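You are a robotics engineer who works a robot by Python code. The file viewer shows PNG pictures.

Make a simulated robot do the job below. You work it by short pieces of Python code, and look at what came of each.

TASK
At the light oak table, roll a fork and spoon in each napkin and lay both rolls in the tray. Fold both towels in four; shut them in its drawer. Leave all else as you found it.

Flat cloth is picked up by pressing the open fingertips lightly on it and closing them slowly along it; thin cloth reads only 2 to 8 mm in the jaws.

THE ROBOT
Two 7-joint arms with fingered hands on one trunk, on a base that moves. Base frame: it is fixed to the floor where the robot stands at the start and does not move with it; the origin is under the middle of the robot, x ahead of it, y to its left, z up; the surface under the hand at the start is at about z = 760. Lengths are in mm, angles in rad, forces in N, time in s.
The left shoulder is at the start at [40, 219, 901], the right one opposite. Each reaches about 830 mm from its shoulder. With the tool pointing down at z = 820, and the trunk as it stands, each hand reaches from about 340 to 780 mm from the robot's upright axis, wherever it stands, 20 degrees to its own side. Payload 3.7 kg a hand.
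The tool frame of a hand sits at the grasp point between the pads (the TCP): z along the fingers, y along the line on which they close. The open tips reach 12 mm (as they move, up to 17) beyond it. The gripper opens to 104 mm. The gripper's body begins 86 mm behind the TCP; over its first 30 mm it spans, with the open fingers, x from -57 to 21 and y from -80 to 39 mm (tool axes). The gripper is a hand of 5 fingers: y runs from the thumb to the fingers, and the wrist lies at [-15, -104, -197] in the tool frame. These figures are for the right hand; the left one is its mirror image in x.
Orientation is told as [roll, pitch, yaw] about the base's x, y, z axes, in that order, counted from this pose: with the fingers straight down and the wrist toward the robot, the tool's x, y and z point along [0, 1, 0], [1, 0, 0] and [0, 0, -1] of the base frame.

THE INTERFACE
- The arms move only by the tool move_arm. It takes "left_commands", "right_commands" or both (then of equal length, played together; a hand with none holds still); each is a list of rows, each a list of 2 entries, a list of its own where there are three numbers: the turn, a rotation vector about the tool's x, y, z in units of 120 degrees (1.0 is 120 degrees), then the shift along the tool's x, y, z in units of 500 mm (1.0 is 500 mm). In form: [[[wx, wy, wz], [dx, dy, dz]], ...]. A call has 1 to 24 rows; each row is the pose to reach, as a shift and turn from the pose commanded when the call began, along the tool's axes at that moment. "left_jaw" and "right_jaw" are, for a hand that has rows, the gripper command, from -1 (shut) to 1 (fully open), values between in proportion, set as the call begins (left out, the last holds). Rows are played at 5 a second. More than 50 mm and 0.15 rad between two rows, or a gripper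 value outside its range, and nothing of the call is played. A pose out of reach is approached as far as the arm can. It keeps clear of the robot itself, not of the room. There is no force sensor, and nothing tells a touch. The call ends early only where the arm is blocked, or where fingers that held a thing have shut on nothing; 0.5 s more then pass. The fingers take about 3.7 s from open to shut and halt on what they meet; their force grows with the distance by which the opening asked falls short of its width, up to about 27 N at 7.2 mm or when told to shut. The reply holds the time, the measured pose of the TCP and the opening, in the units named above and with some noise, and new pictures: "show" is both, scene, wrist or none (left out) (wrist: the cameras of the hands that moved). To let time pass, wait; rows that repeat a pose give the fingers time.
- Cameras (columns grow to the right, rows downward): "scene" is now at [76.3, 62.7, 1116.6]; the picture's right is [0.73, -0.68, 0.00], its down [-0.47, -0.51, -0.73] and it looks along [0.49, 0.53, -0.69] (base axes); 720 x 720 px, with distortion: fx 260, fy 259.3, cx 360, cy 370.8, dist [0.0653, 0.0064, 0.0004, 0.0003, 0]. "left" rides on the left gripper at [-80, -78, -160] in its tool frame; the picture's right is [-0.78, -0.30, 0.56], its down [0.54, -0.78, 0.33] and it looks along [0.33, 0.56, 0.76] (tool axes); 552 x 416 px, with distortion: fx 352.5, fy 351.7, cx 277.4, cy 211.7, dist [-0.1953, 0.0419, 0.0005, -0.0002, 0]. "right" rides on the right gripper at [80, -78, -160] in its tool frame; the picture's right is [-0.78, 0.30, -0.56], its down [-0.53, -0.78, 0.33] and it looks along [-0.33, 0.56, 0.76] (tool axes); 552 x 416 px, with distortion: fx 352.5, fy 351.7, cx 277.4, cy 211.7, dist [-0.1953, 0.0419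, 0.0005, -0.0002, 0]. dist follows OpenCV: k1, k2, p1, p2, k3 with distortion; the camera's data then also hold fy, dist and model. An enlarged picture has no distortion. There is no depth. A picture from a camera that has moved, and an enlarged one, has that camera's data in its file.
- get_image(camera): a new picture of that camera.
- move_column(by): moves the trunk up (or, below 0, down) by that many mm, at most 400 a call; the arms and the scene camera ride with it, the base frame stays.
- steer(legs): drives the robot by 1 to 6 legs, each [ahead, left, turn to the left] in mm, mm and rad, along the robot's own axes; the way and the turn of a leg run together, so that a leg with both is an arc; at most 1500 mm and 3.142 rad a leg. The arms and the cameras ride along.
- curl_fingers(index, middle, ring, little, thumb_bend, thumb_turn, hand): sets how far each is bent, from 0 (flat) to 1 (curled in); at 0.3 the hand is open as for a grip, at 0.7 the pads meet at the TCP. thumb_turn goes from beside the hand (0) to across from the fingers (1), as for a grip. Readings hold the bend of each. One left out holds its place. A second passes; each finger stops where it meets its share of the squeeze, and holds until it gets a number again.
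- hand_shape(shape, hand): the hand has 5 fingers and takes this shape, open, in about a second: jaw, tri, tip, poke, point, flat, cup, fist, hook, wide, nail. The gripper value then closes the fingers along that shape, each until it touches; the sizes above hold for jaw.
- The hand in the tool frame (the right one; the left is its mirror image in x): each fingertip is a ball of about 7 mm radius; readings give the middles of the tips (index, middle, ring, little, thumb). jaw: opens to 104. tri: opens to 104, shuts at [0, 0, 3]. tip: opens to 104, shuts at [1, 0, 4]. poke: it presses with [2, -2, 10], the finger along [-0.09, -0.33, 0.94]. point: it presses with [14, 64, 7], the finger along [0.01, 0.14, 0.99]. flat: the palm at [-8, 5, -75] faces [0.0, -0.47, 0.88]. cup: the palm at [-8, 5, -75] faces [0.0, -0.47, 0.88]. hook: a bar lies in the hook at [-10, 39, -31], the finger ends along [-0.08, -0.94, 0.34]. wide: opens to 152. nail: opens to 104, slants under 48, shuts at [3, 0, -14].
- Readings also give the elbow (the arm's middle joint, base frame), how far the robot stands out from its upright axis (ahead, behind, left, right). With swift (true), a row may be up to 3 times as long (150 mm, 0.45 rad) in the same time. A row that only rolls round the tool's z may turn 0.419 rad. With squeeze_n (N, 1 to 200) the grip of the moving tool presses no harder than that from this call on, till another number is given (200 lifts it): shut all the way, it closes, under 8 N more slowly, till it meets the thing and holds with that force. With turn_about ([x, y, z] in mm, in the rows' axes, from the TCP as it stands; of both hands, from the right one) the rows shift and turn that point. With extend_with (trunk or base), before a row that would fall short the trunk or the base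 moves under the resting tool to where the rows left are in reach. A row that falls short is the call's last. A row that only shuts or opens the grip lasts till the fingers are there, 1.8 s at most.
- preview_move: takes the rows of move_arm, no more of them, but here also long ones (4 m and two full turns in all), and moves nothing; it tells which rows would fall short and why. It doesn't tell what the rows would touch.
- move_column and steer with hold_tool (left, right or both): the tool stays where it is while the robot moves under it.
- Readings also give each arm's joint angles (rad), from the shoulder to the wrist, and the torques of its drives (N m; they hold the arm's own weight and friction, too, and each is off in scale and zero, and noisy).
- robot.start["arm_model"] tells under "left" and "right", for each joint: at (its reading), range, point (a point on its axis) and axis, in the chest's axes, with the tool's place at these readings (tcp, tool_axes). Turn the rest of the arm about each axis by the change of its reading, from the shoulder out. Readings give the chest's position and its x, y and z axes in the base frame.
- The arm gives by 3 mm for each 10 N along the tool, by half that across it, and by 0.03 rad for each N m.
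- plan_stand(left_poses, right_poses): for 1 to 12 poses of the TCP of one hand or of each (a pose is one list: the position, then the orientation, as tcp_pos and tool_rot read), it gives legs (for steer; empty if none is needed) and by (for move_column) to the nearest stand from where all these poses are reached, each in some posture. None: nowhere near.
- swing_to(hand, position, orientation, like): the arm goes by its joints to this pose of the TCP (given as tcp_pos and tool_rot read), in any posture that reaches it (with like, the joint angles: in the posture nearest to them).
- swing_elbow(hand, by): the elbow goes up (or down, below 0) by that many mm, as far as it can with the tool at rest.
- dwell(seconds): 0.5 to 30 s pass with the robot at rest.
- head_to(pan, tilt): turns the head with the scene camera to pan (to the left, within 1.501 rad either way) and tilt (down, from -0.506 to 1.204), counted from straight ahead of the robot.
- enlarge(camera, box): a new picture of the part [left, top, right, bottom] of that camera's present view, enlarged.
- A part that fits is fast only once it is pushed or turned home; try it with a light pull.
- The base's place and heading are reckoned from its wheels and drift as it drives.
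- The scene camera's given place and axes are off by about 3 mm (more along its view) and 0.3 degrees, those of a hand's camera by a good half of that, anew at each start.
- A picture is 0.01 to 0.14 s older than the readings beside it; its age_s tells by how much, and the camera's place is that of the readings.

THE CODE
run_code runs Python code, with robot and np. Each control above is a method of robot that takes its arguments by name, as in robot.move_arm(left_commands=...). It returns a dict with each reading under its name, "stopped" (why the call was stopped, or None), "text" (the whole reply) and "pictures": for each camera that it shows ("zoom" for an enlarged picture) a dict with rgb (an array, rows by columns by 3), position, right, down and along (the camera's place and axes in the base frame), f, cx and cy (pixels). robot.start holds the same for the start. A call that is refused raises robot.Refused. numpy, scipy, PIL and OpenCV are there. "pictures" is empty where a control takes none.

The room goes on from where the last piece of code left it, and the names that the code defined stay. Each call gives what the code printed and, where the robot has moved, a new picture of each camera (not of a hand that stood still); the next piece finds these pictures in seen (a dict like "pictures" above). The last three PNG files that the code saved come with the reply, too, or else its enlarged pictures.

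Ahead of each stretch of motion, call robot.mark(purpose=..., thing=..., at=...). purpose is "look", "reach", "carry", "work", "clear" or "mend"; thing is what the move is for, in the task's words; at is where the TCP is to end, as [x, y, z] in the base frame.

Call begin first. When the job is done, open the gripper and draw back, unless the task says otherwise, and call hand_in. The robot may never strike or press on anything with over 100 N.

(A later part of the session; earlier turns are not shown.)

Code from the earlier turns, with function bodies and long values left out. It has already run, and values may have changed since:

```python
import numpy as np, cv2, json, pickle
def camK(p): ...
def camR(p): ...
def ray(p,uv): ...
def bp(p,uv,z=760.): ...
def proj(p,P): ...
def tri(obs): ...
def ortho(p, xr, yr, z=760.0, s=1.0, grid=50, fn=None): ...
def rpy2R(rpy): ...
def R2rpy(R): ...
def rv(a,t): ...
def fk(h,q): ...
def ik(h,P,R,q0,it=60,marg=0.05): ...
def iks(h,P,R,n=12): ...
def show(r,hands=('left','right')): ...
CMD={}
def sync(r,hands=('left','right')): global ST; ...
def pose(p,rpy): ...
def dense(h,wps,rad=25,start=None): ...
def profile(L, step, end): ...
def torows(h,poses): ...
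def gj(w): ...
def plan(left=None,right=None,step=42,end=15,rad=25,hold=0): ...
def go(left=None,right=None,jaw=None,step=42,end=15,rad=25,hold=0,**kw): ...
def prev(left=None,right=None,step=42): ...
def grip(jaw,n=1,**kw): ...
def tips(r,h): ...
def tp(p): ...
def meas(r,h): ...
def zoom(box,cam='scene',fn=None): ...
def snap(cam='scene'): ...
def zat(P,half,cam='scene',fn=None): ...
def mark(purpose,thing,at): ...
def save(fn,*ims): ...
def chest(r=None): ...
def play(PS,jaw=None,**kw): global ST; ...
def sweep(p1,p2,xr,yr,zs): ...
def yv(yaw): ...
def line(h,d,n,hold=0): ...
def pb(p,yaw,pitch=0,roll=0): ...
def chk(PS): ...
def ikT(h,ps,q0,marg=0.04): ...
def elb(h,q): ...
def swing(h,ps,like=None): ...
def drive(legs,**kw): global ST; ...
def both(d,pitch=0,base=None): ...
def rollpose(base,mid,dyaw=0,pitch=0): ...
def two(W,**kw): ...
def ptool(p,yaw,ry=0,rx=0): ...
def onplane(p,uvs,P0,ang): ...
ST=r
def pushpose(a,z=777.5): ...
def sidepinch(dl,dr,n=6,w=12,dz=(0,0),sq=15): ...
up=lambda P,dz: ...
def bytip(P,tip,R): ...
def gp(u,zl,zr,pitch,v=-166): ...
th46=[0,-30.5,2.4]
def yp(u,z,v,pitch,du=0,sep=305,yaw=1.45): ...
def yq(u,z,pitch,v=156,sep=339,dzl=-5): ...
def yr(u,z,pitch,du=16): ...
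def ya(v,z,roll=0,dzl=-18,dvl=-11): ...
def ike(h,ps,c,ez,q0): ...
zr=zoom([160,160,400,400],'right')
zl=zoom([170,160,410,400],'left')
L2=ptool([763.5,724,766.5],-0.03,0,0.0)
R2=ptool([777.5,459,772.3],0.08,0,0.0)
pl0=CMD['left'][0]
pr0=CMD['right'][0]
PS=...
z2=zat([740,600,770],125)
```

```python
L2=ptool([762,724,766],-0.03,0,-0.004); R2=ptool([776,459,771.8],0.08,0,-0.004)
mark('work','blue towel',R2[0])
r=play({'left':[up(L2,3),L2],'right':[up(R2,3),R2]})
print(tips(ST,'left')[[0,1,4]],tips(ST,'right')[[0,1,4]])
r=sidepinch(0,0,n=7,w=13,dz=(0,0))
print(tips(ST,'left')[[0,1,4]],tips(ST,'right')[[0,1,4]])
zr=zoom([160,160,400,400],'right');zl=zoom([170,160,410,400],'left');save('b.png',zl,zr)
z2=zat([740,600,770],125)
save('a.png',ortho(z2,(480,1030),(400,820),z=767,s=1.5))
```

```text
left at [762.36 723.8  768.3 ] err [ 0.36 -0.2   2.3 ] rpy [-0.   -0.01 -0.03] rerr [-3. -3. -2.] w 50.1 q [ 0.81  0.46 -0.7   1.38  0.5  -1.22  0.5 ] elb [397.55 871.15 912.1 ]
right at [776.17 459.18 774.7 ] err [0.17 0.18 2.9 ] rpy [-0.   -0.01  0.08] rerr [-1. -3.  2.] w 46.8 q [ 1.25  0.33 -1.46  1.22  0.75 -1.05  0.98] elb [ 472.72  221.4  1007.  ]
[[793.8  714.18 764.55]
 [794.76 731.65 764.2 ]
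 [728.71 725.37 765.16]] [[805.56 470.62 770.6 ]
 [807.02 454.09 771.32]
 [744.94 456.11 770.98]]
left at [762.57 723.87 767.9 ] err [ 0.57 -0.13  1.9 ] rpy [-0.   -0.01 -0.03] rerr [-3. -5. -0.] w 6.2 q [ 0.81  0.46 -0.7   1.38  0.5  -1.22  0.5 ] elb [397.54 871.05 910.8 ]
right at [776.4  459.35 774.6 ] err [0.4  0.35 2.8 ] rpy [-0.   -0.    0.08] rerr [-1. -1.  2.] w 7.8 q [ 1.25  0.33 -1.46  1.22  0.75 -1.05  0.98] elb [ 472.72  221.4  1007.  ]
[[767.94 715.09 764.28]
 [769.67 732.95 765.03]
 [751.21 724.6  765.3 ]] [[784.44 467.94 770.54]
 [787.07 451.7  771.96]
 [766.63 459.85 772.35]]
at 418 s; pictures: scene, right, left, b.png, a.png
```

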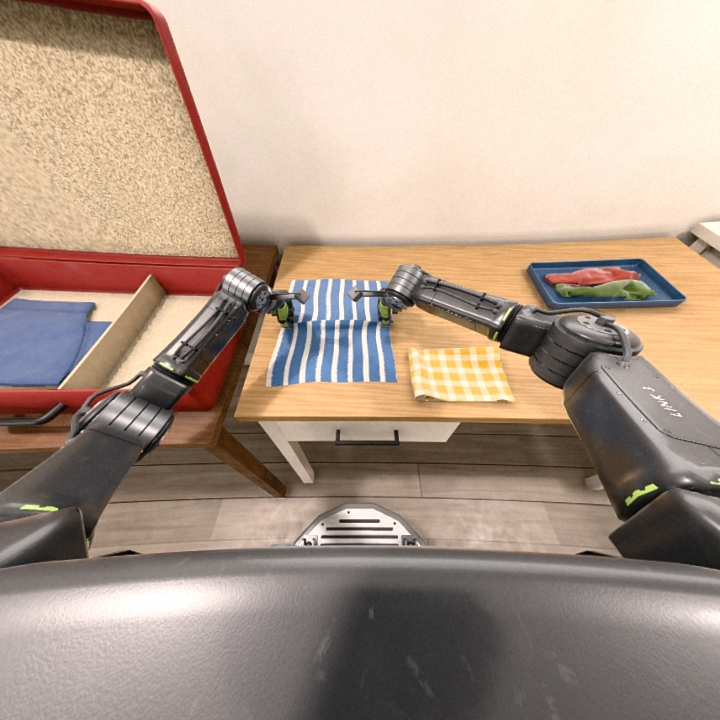

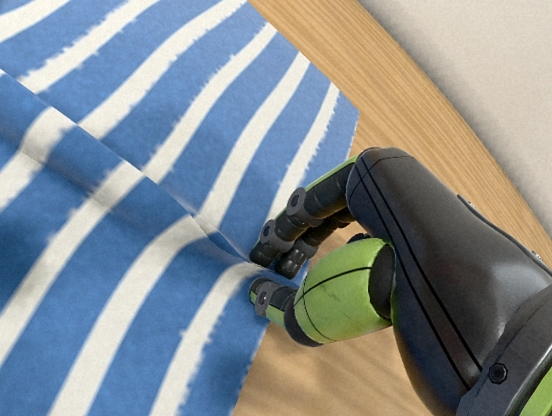

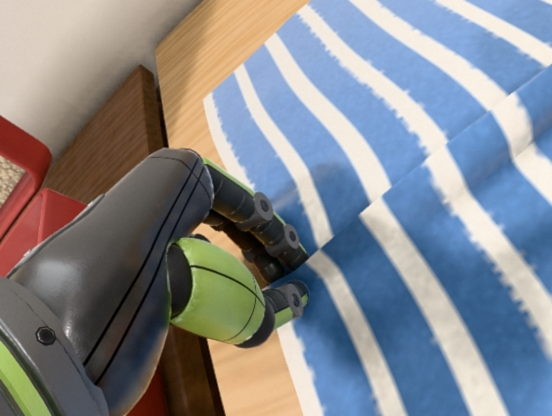

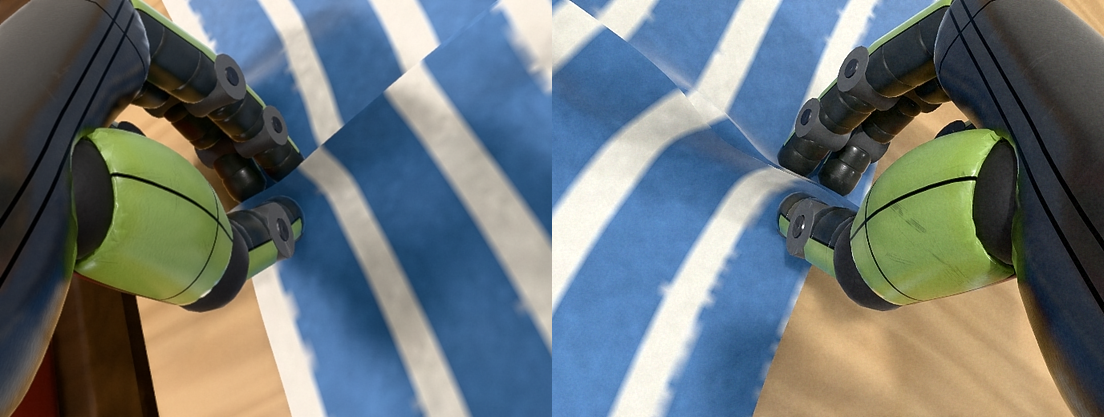

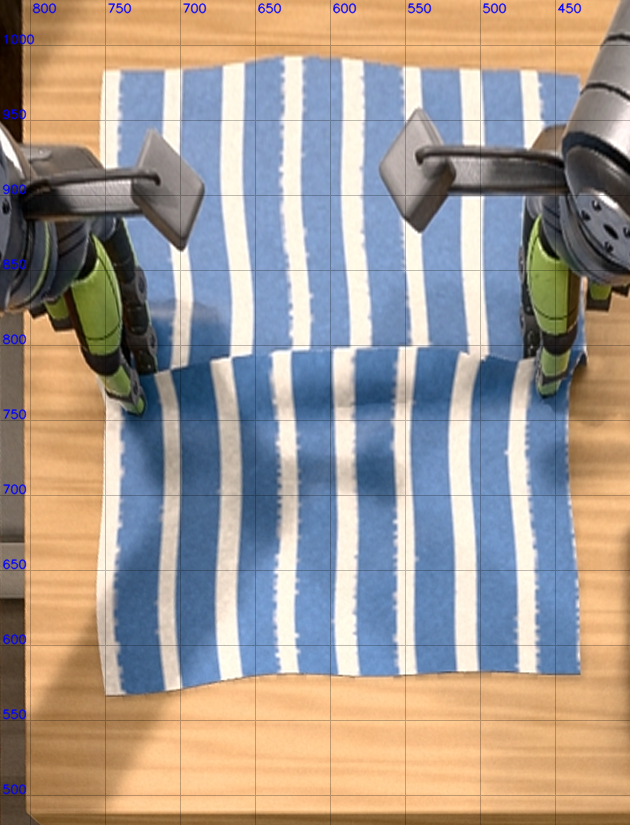

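```python
r=grip({'left':0,'right':0},squeeze_n=16)
mark('work','blue towel',[776,460,850])
r=go(left=[ptool([765,722,845],-0.03,0,0)],right=[ptool([773,460,850],0.08,0,0)],step=20,end=10)
zr=zoom([160,160,400,400],'right');zl=zoom([170,160,410,400],'left');save('b.png',zl,zr)
z2=zat([760,600,800],100)
save('a.png',z2)
```

```text
left at [762.16 723.83 767.4 ] err [ 0.16 -0.17  1.4 ] rpy [-0.   -0.01 -0.03] rerr [-3. -5. -0.] w 4.2 q [ 0.81  0.46 -0.7   1.38  0.5  -1.22  0.5 ] elb [397.54 871.05 910.8 ]
right at [776.11 459.49 774.2 ] err [0.11 0.49 2.4 ] rpy [ 0.   -0.    0.08] rerr [ 0. -1.  4.] w 5.9 q [ 1.25  0.33 -1.46  1.22  0.76 -1.05  0.98] elb [ 472.72  221.4  1007.  ]
left at [765.33 721.26 844.5 ] err [ 0.33 -0.74 -0.5 ] rpy [-0.   -0.01 -0.03] rerr [-2. -6. -0.] w 0.6 q [ 0.93  0.46 -0.67  1.45  0.56 -1.4   0.49] elb [417.86 873.34 940.  ]
right at [773.13 459.81 849.6 ] err [ 0.13 -0.19 -0.4 ] rpy [-0.   -0.    0.08] rerr [-3. -2.  1.] w 5.3 q [ 1.37  0.36 -1.42  1.32  0.85 -1.2   0.95] elb [ 479.16  211.2  1044.  ]
at 421 s; pictures: scene, right, left, b.png, a.png
```

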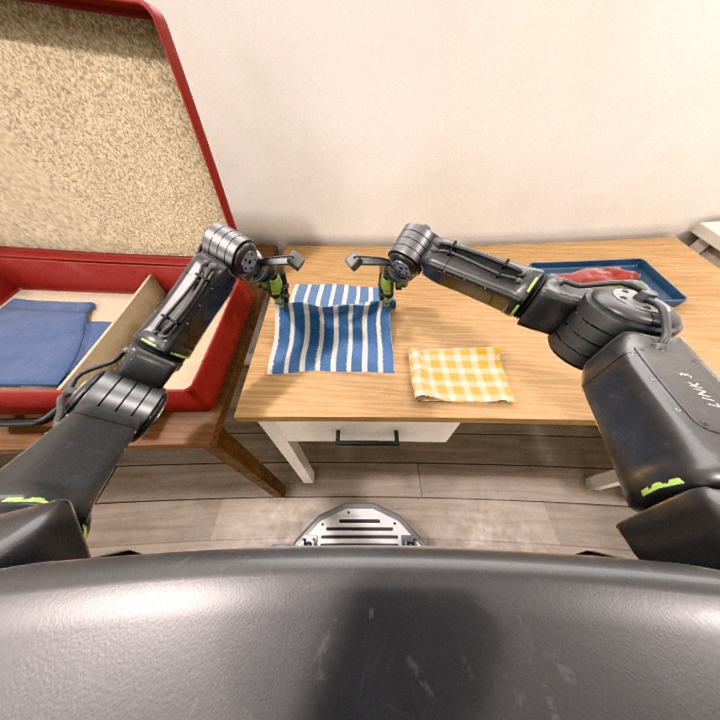

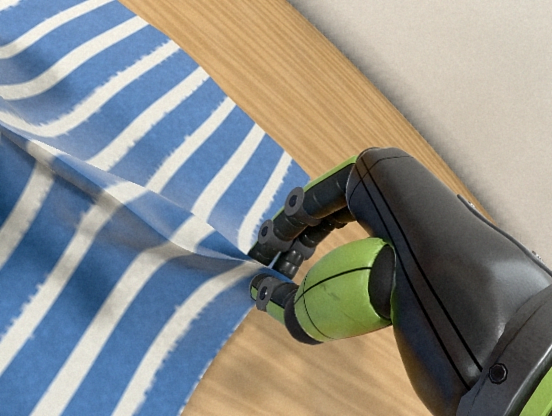

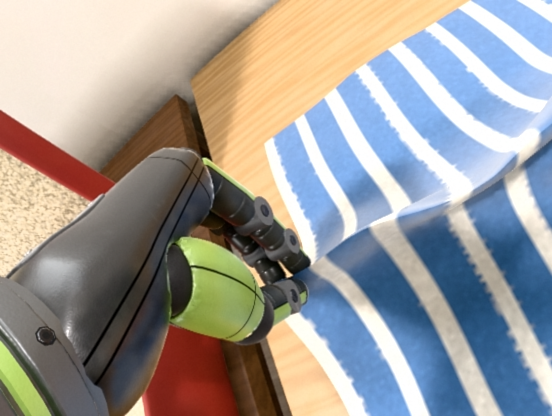

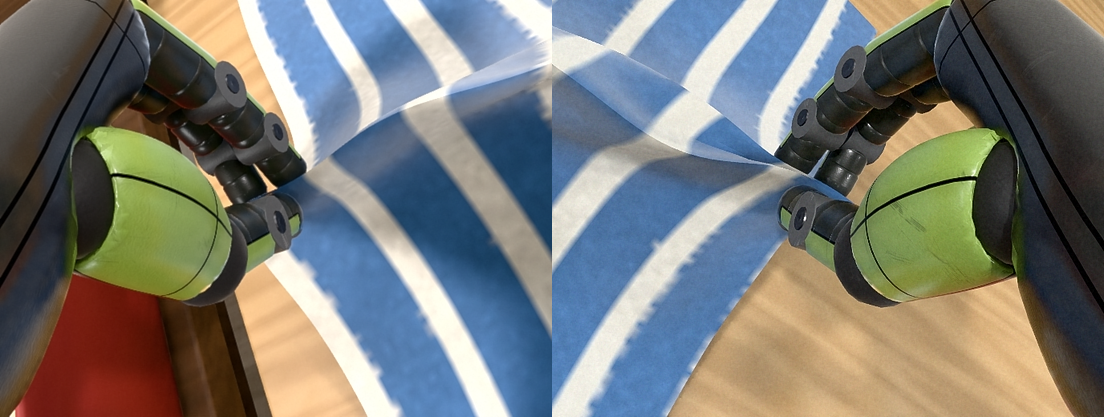

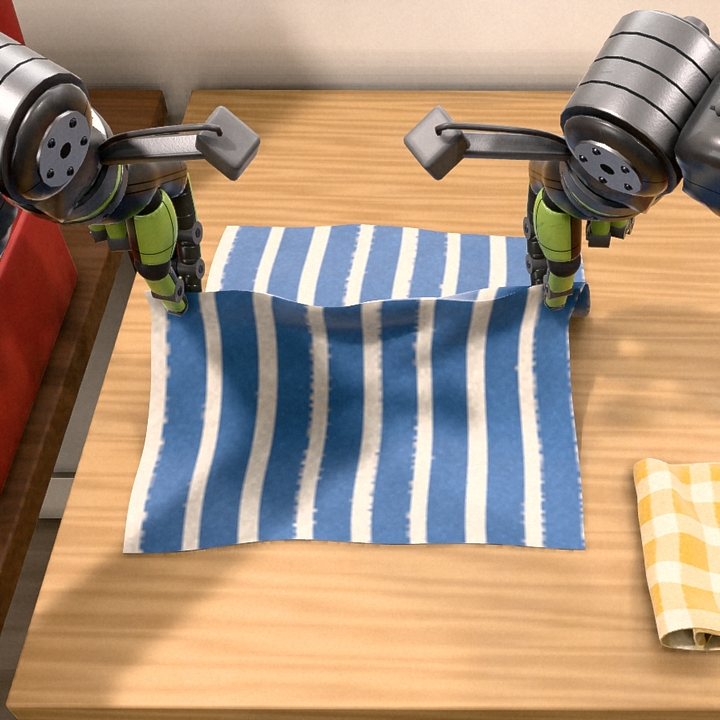

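```python
def bl(u,z,pitch=0,dzr=-7,dur=4):
    return {'left':pb([u-4,724,z],-0.03,pitch),'right':pb([u+dur,457.5,z+dzr],0.05,pitch)}
mark('work','blue towel',[784,458,1010])
PS=two([bl(778,1018)],step=30,end=10)
if chk(PS):
    r=play(PS)
    z2=zat([770,600,880],110)
    save('a.png',z2)
```

```text
left at [ 773.6   723.33 1017.8 ] err [-0.4  -0.67 -0.2 ] rpy [ 0.    0.   -0.03] rerr [0. 2. 2.] w 0.6 q [ 1.29  0.39 -0.6   1.35  0.66 -1.71  0.42] elb [ 466.84  854.01 1033.8 ]
right at [ 781.99  457.46 1011.  ] err [-0.01 -0.04  0.  ] rpy [0.   0.   0.05] rerr [3. 0. 4.] w 5.3 q [ 1.63  0.31 -1.29  1.22  1.04 -1.43  0.82] elb [ 487.43  226.2  1125.1 ]
at 423 s; pictures: scene, right, left, a.png
```

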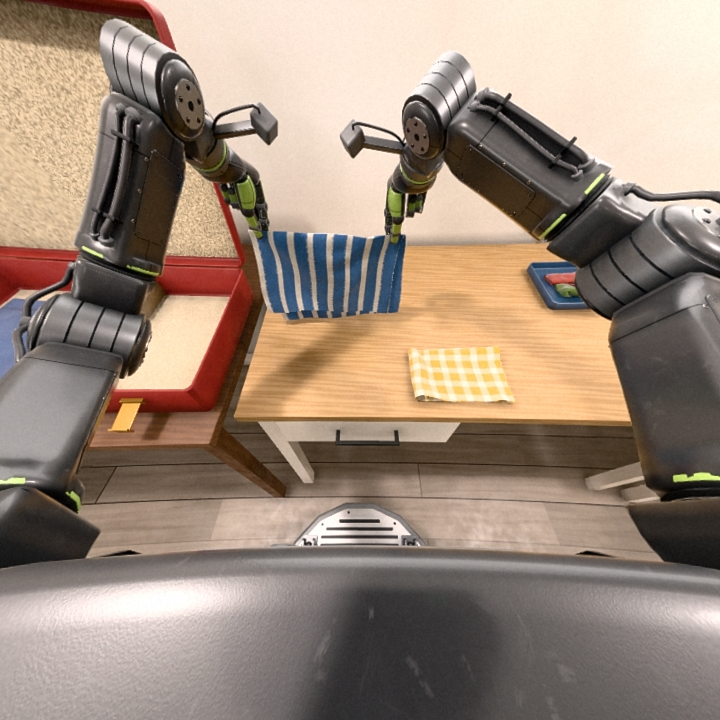

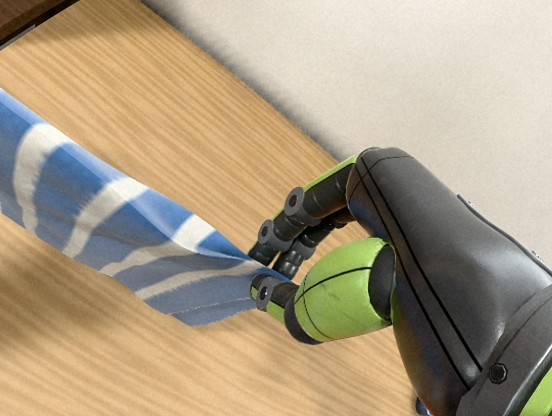

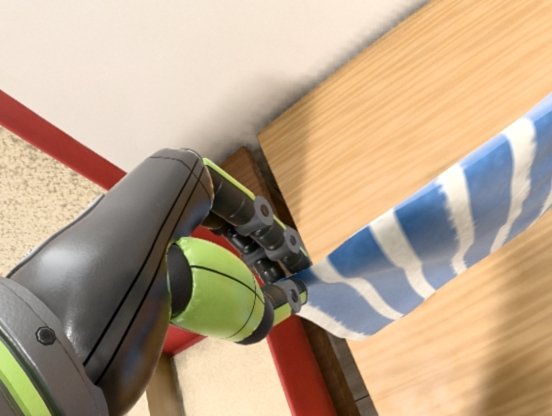

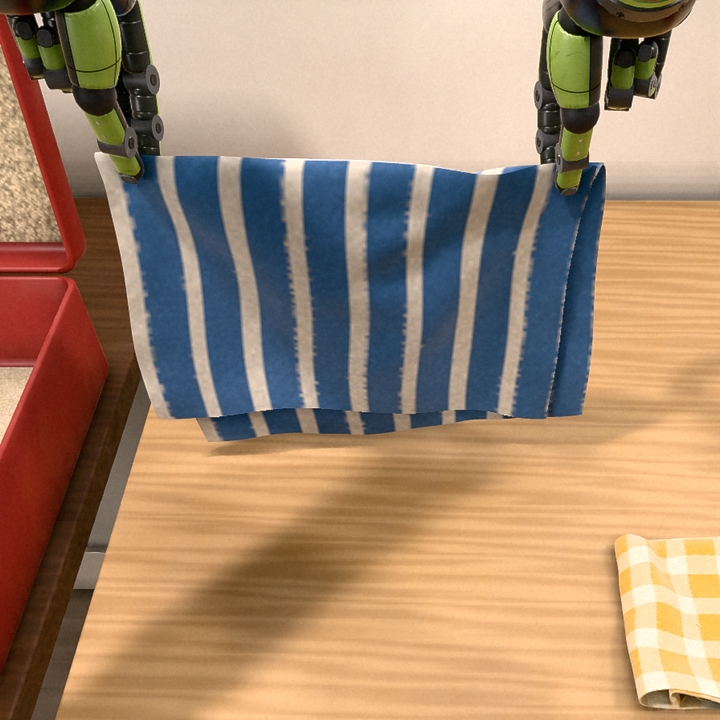

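```python
mark('work','blue towel',[530,458,785])
PS=two([bl(768,990,-0.03,-7),bl(715,952,-0.1,-6,6),bl(610,855,-0.22,-2,9),bl(540,795,-0.3,3,11),bl(522,780,-0.3,5,12)],step=26,end=8,rad=25)
print(len(PS['left']))
if chk(PS):
    r=play(PS)
    z2=zat([650,590,770],95)
    save('a.png',z2,ortho(z2,(480,820),(400,820),z=768,s=2,grid=20))
```

```text
16
left at [517.67 723.14 779.2 ] err [-0.33 -0.86 -0.8 ] rpy [ 0.01 -0.3  -0.03] rerr [-0. -2.  3.] w 0.6 q [ 0.04  0.9  -0.66  2.45 -0.09 -1.26  1.06] elb [200.18 982.68 896.1 ]
right at [534.54 457.28 784.2 ] err [ 0.54 -0.22 -0.8 ] rpy [-0.01 -0.3   0.05] rerr [ 3.  5. -1.] w 5.3 q [ 1.08  0.58 -1.75  2.3   0.03 -1.69  1.7 ] elb [423.72 147.42 966.9 ]
at 427 s; pictures: scene, right, left, a.png
```

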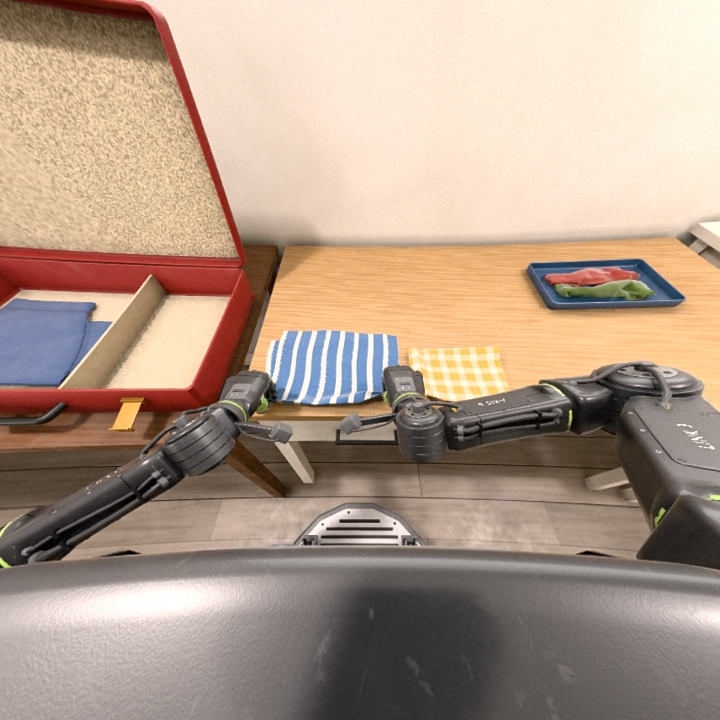

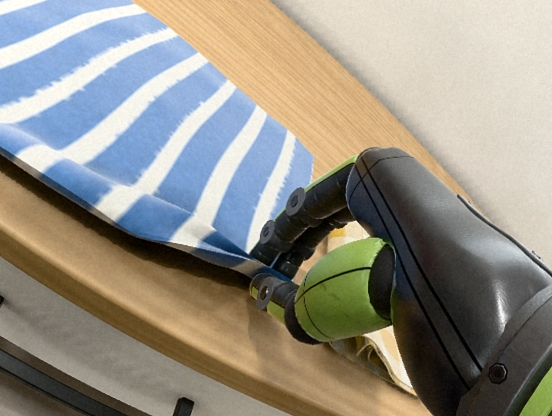

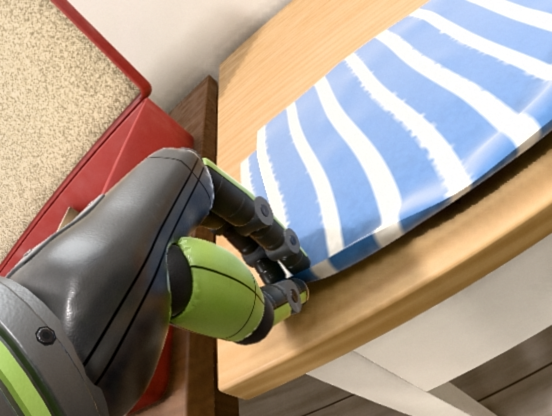

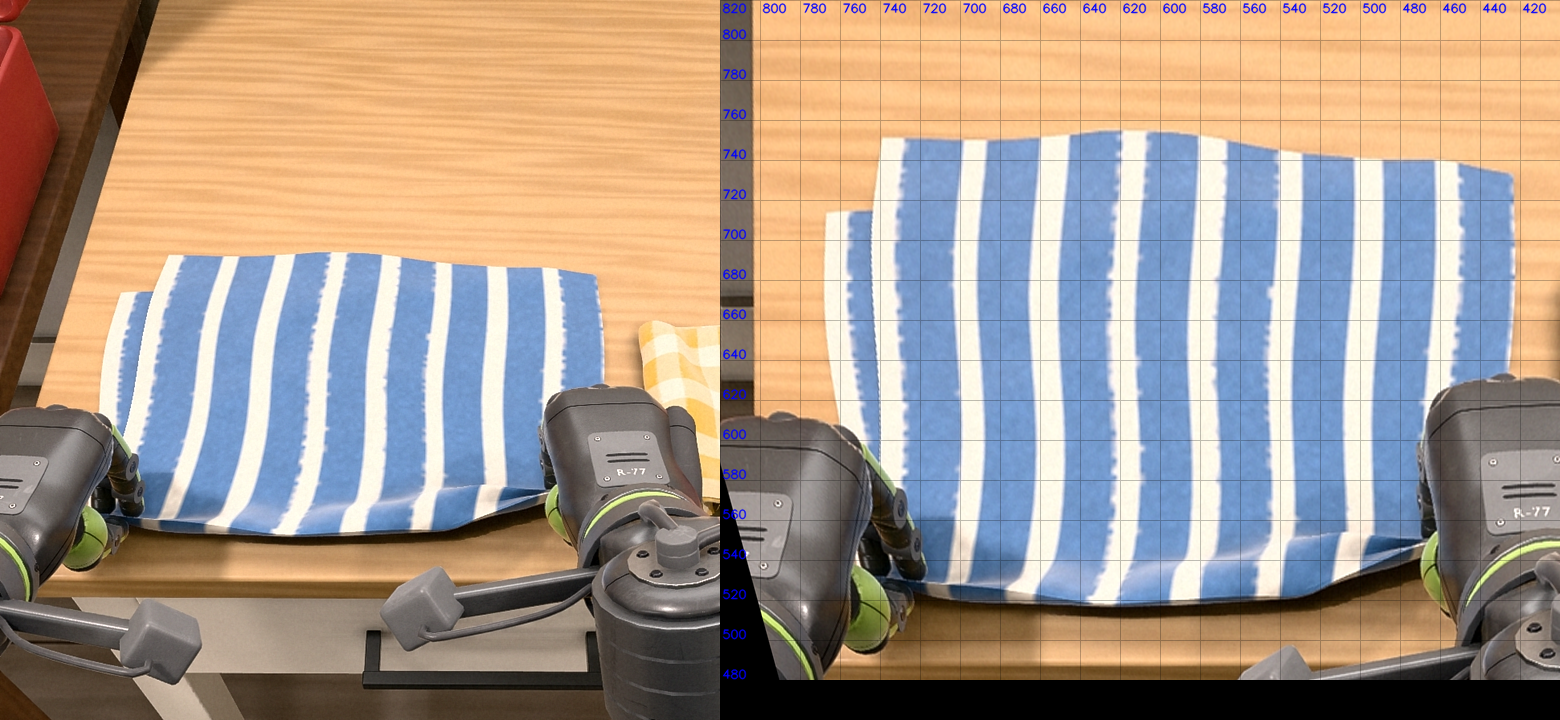

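```python
mark('clear','blue towel',[522,458,830])
Ws=[bl(u,z,p,5,12) for u,z,p in ((520,780,-0.3),(517,780,-0.28),(514,780,-0.25),(511,780,-0.22),(508,780,-0.19),(505,782,-0.16),(503,790,-0.12),(505,808,-0.08),(515,826,-0.04))]
PS={h:[w[h] for w in Ws] for h in ('left','right')}
if chk(PS):
    r=play(PS,jaw={'left':46,'right':46},squeeze_n=200)
    RLb=ptool([0,0,0],-1.55,0.2,-0.04)[1]
    L2=bytip([733,727,764],th46,RLb); R2=ptool([690,436,772],0.0,0,-0.004)
    mark('mend','blue towel',R2[0])
    PS=plan(left=[ptool([640,705,835],-0.9,0.05,0),up(L2,35)],right=[ptool([620,445,835],0.03,0,0),up(R2,35)],step=36,end=8,rad=40)
    print(len(PS['left']))
    if chk(PS):
        r=play(PS)
        z2=zat([650,590,770],95)
        save('a.png',z2,ortho(z2,(480,820),(400,820),z=768,s=2,grid=20))
```

```text
left at [511.48 723.61 824.8 ] err [ 0.48 -0.39 -1.2 ] rpy [ 0.   -0.04 -0.03] rerr [ 2. -2.  2.] w 45.9 q [ 0.34  0.85 -0.56  2.49  0.44 -1.64  0.93] elb [263.57 973.85 902.  ]
right at [528.56 457.82 830.4 ] err [ 1.56  0.32 -0.6 ] rpy [-0.01 -0.03  0.05] rerr [-3.  5. -2.] w 46.8 q [ 1.2   0.58 -1.51  2.31  0.56 -1.71  1.57] elb [ 438.6   146.23 1002.1 ]
16
left at [732.47 696.6  802.3 ] err [-0.44 -0.01 -0.25] rpy [ 0.2  -0.03 -1.55] rerr [ 4. -1.  3.] w 45.9 q [ 0.98  0.49 -0.72  1.11  1.45 -1.36 -1.31] elb [423.06 881.59 954.8 ]
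right at [690.41 436.12 806.5 ] err [ 0.41  0.12 -0.5 ] rpy [ 0. -0.  0.] rerr [ 0. -1.  5.] w 46.8 q [ 1.25  0.54 -1.45  1.71  0.68 -1.32  1.24] elb [ 449.6   159.12 1013.1 ]
at 433 s; pictures: scene, right, left, a.png
```

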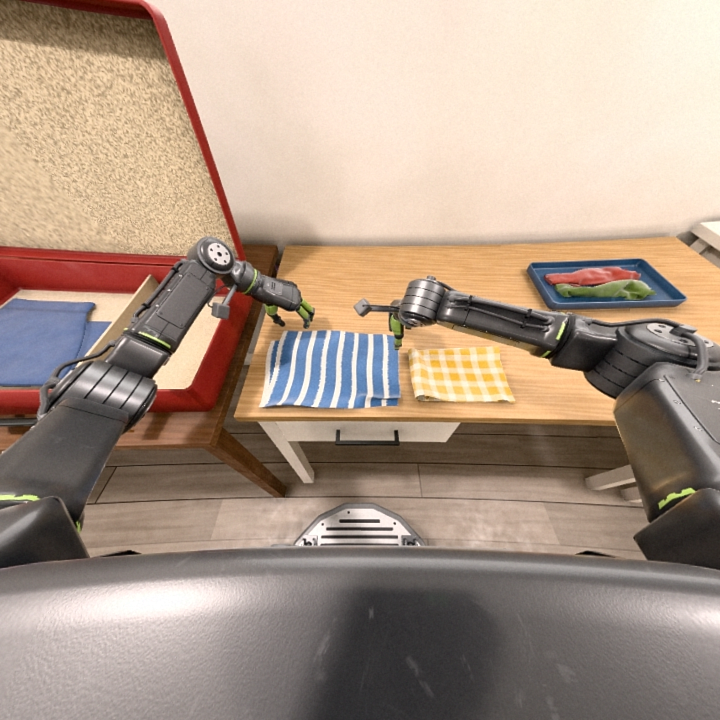

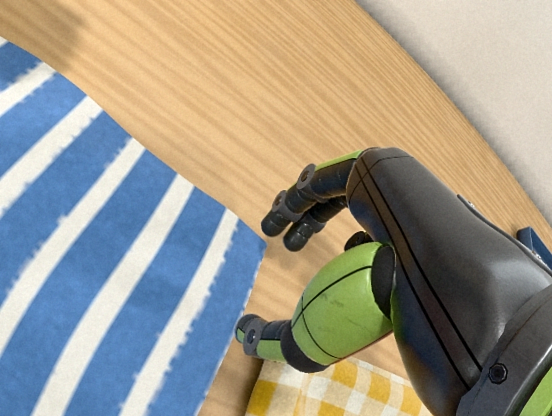

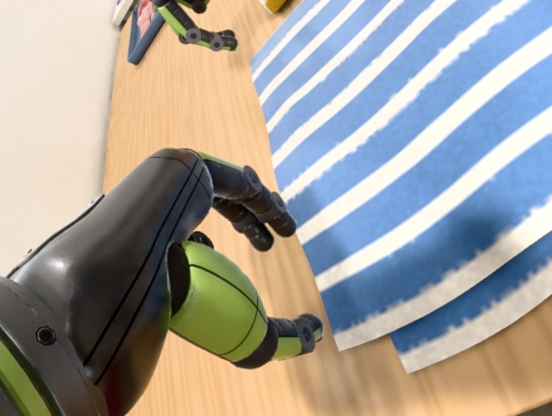

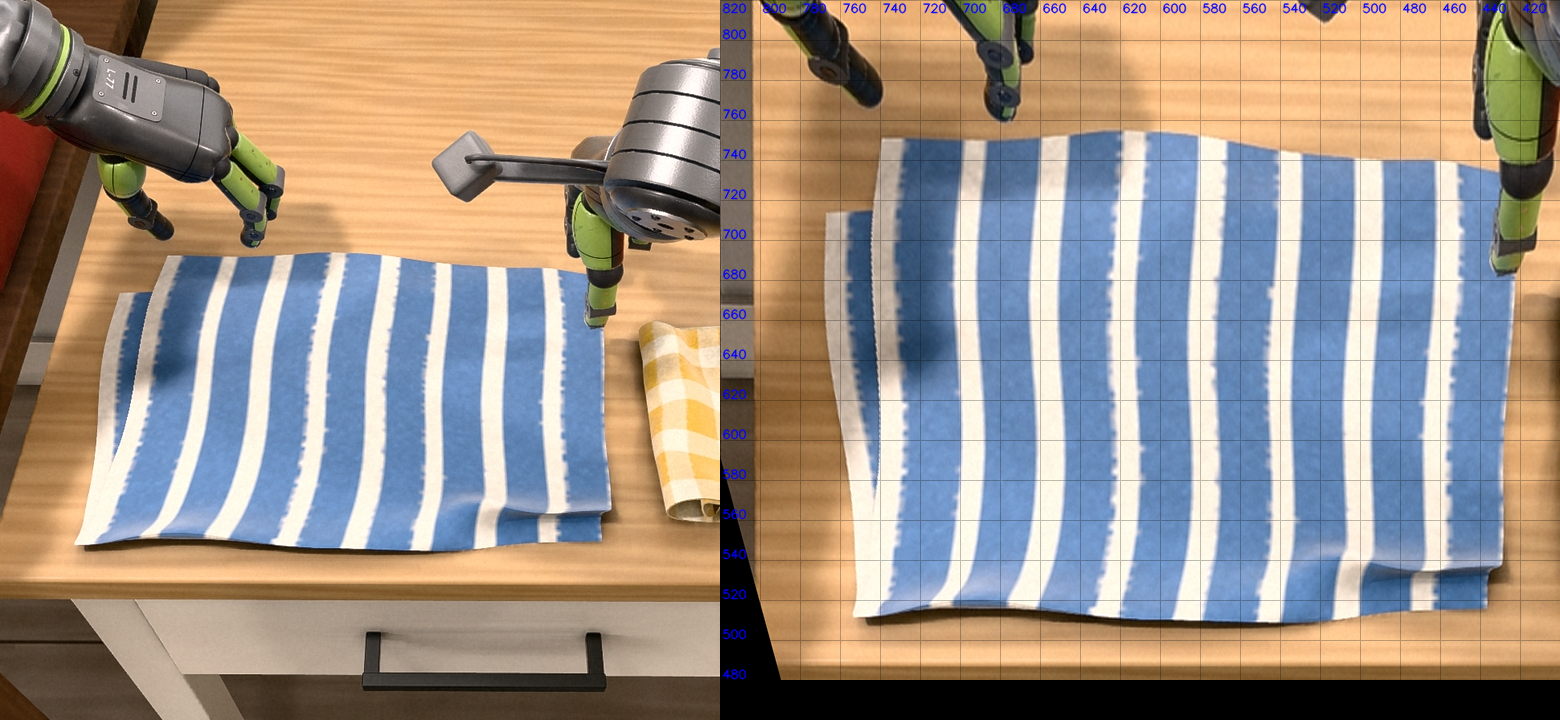

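```python
pl=snap('left');pr=snap('right')
a=bp(pl,[(339,351),(300,245),(407,373)],760); b=bp(pr,[(267,245),(240,320),(200,410)],764)
print(a,b)
L2=bytip([a[0][0]-13,a[0][1]-10,763.5],th46,RLb); R2=ptool([b[0][0]-40,b[1][1]+10.5,772],-0.02,0,-0.004)
print(L2[0],R2[0])
PS=plan(left=[up(L2,15),up(L2,2)],right=[up(R2,15),up(R2,2)],step=14,end=4,rad=8)
PS['left']+= [L2];PS['right']+=[R2]
if chk(PS):
    r=play(PS)
    print(tips(ST,'left')[[0,1,4]],tips(ST,'right')[[0,1,4]])
    zr=zoom([160,160,400,400],'right');zl=zoom([170,160,410,400],'left');save('b.png',zl,zr)
```

```text
[[744.03 735.79 760.  ]
 [744.98 657.8  760.  ]
 [708.17 762.96 760.  ]] [[732.01 425.69 764.  ]
 [674.47 424.61 764.  ]
 [615.5  427.93 764.  ]]
[730.95 695.4  767.05] [692.01 435.11 772.  ]
left at [731.03 694.99 769.  ] err [ 0.09 -0.41  1.95] rpy [ 0.2  -0.03 -1.55] rerr [ 6. -3.  4.] w 45.9 q [ 0.94  0.47 -0.72  1.06  1.44 -1.31 -1.37] elb [418.33 875.29 942.2 ]
right at [692.1  435.89 774.4 ] err [0.09 0.78 2.4 ] rpy [-0.   -0.   -0.02] rerr [-0. -1. -1.] w 46.8 q [ 1.21  0.52 -1.49  1.66  0.62 -1.27  1.29] elb [448.18 164.06 999.9 ]
[[722.66 664.88 764.48]
 [740.74 665.2  767.9 ]
 [730.39 726.19 765.59]] [[722.7  444.15 770.55]
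 [721.53 426.47 769.65]
 [660.99 435.34 772.14]]
at 435 s; pictures: scene, right, left, b.png
```

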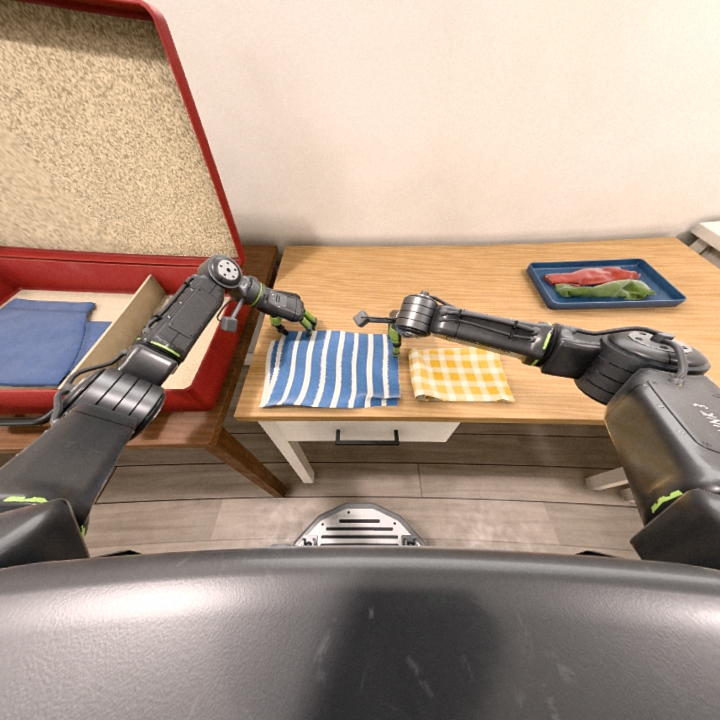

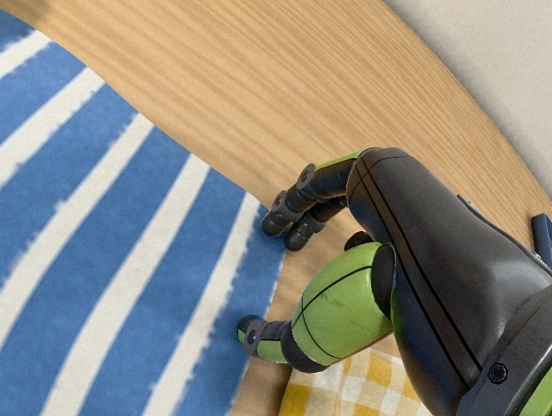

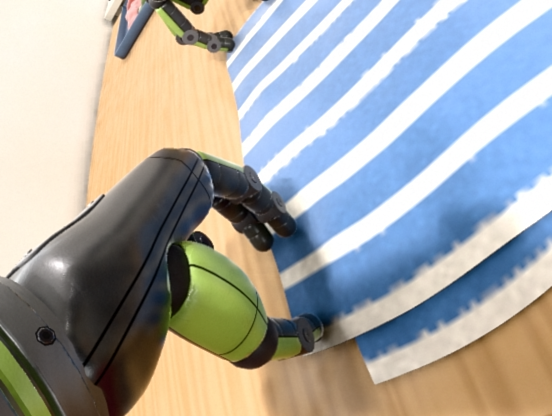

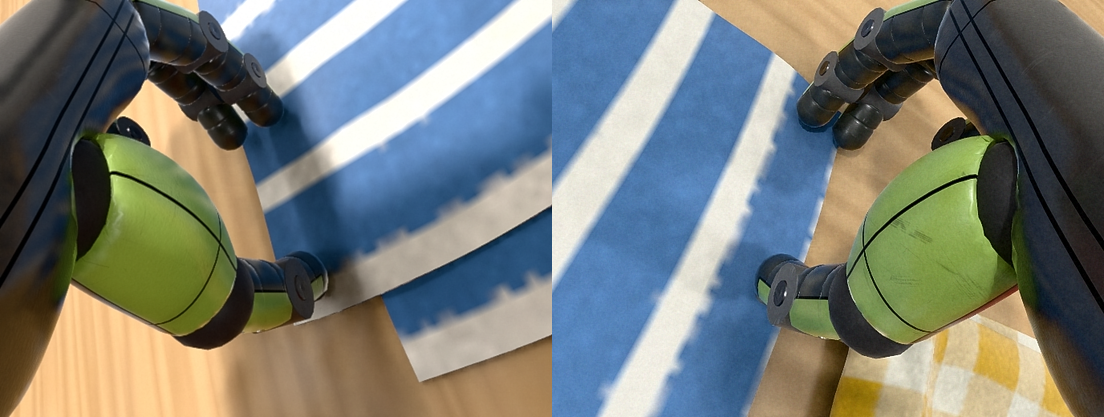

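```python
mark('mend','blue towel',[676,436,772])
r=sidepinch(16,-14,n=7,w=11,dz=(-0.3,-0.3))
print(tips(ST,'left')[[0,1,4]],tips(ST,'right')[[0,1,4]])
zr=zoom([160,160,400,400],'right');zl=zoom([170,160,410,400],'left');save('b.png',zl,zr)
z2=zat([650,590,770],95)
save('a.png',ortho(z2,(480,820),(400,820),z=768,s=2,grid=20))
```

```text
left at [731.16 678.71 767.7 ] err [ 0.01 -0.69  0.95] rpy [ 0.2  -0.04 -1.56] rerr [-1. -1.  1.] w 10.9 q [ 0.94  0.45 -0.73  1.06  1.43 -1.3  -1.35] elb [421.28 867.5  940.  ]
right at [678.56 436.58 773.6 ] err [0.55 1.19 1.9 ] rpy [ 0.   -0.01 -0.02] rerr [ 2. -3. -1.] w 8.7 q [ 1.19  0.54 -1.49  1.72  0.6  -1.3   1.32] elb [444.61 159.52 996.9 ]
[[724.82 668.9  764.83]
 [740.41 668.44 768.03]
 [731.15 681.23 768.01]] [[687.75 444.7  770.78]
 [686.28 427.12 771.64]
 [673.68 437.09 772.77]]
at 437 s; pictures: scene, right, left, b.png, a.png
```

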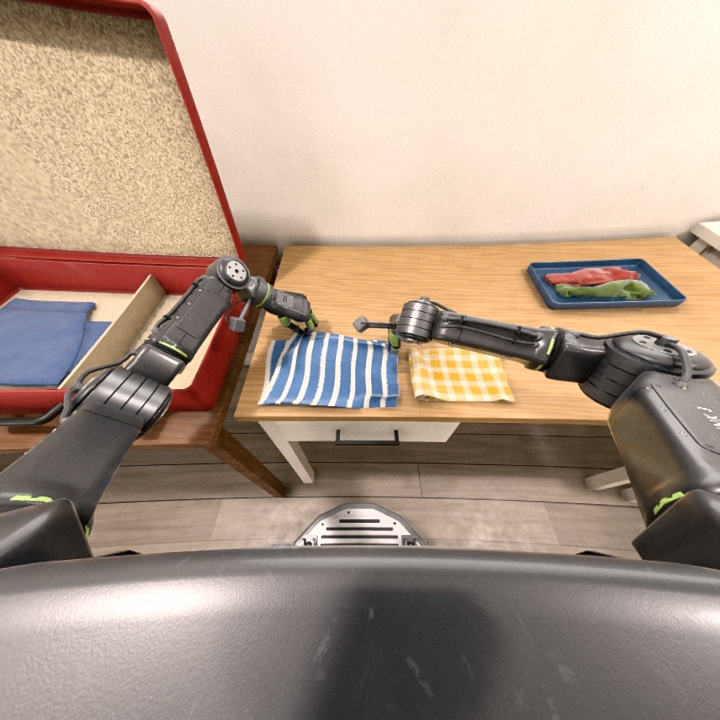

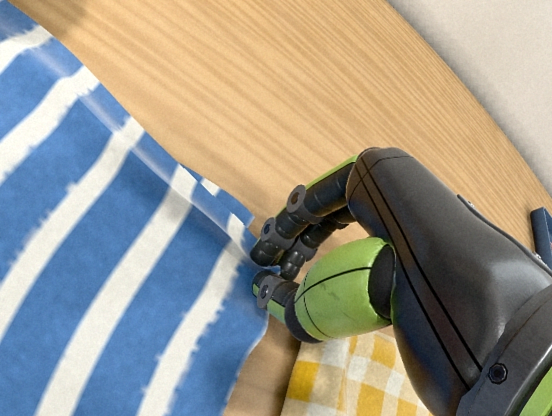

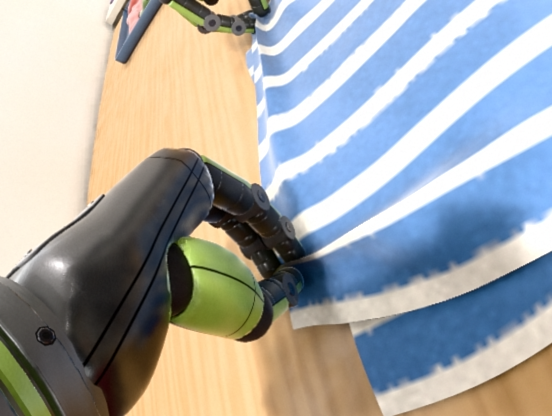

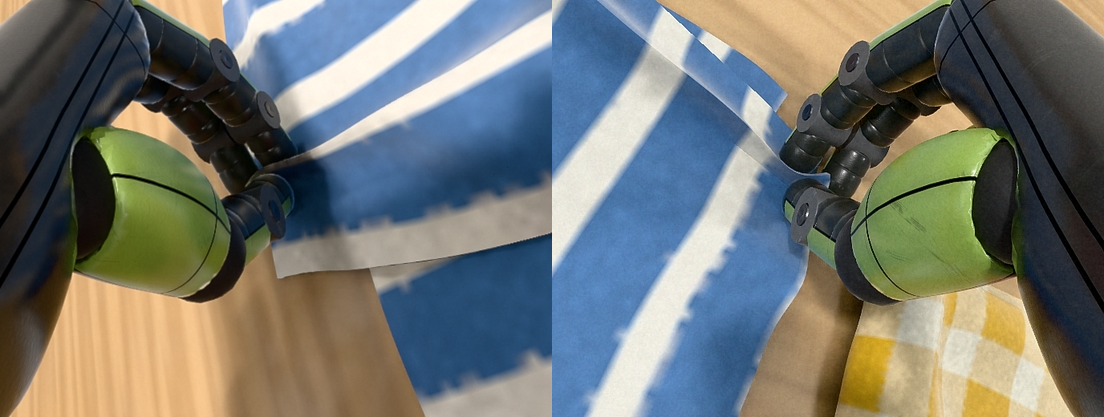

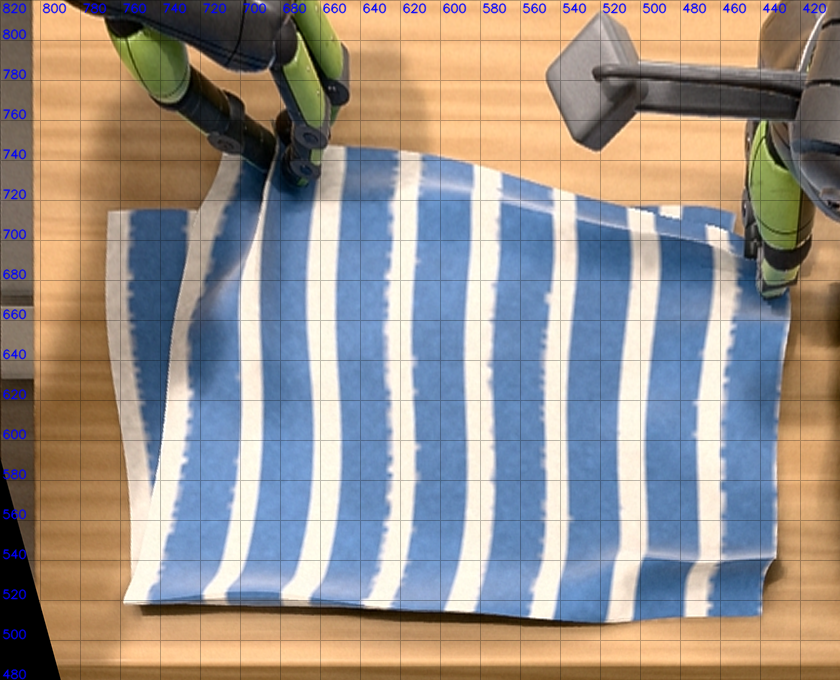

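```python
r=grip({'left':0,'right':0},squeeze_n=16)
mark('mend','blue towel',[528,463,915])
Lw=[pb([705,682,845],-1.55,-0.15),pb([615,696,950],-1.55,0.0),pb([555,703,980],-1.55,0.1),pb([540,705,948],-1.55,0.1)]
Rw=[pb([660,440,840],-0.02,0.05),pb([590,453,928],-0.02,0.15),pb([540,460,952],-0.02,0.2),pb([528,463,918],-0.02,0.2)]
PS=plan(left=Lw,right=Rw,step=26,end=8,rad=20)
print(len(PS['left']), max(np.linalg.norm(a[0]-b[0]) for a,b in zip(PS['left'],PS['right'])))
if chk(PS):
    r=play(PS)
    z2=zat([620,590,800],120)
    save('a.png',z2)
```

```text
left at [731.49 678.16 767.9 ] err [ 0.34 -1.24  1.15] rpy [ 0.2  -0.04 -1.56] rerr [-3. -3.  2.] w 7.0 q [ 0.94  0.45 -0.73  1.06  1.43 -1.3  -1.35] elb [421.28 867.5  940.  ]
right at [678.55 436.48 774.  ] err [0.54 1.09 2.3 ] rpy [ 0.   -0.01 -0.02] rerr [ 2. -3. -1.] w 3.9 q [ 1.19  0.54 -1.49  1.72  0.6  -1.3   1.32] elb [444.61 159.52 996.9 ]
15 249.20380999391384
left at [539.79 704.47 947.3 ] err [-0.21 -0.53 -0.7 ] rpy [-0.1   0.   -1.55] rerr [-2. -1.  0.] w 3.9 q [ 0.98  0.8  -0.59  1.84  1.78 -1.71 -0.58] elb [375.01 961.98 987.  ]
right at [527.98 463.76 918.1 ] err [-0.02  0.76  0.1 ] rpy [-0.    0.2  -0.02] rerr [0. 1. 0.] w 1.1 q [ 1.53  0.54 -1.41  2.17  1.17 -1.74  1.59] elb [ 463.7   158.85 1092.9 ]
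at 441 s; pictures: scene, right, left, a.png
```

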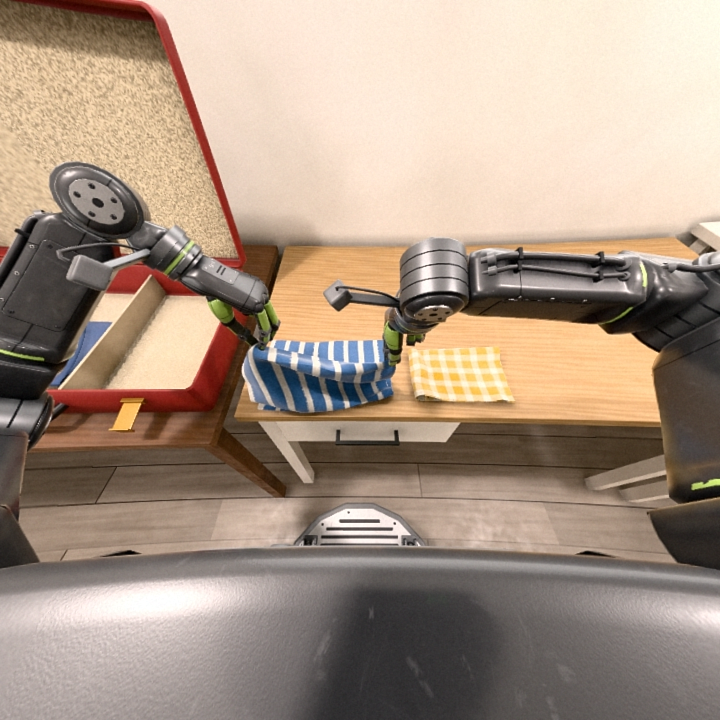

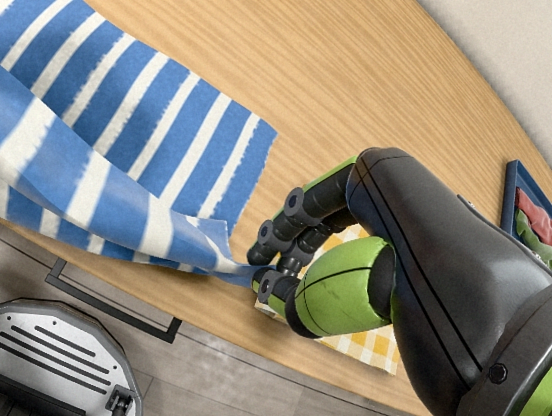

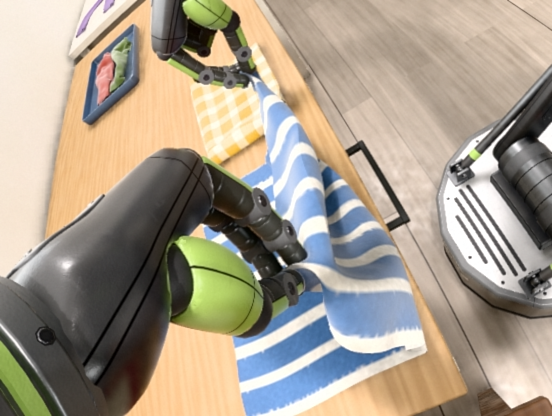

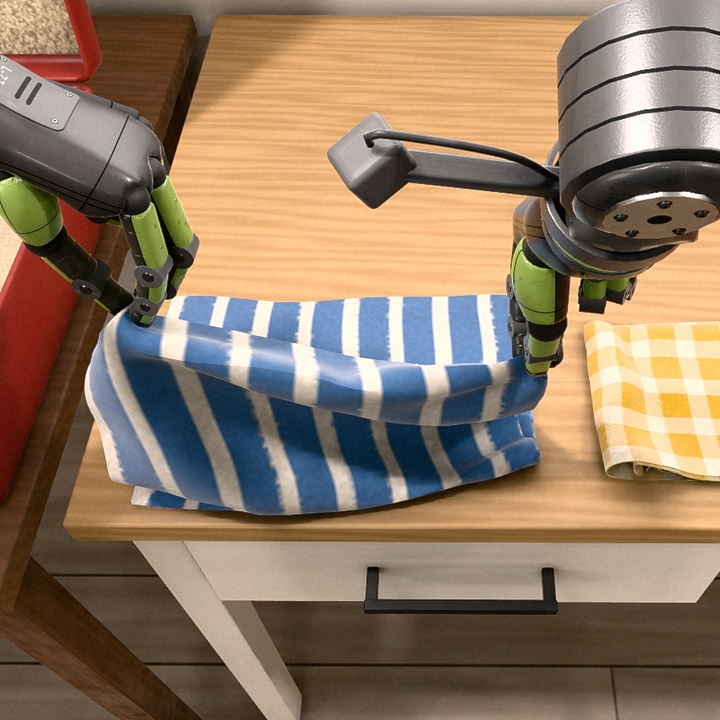

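```python
print(CMD['left'][0],CMD['right'][0])
ps=snap('scene'); pl=snap('left'); pr=snap('right')
save('s.png',ps['rgb']); save('w.png',pl['rgb'],pr['rgb'])
o=ortho(ps,(440,780),(380,840),z=766,s=2,grid=50)
save('o.png',o)
```

```text
[540. 705. 948.] [528. 463. 918.]
at 442 s; pictures: s.png, w.png, o.png
```

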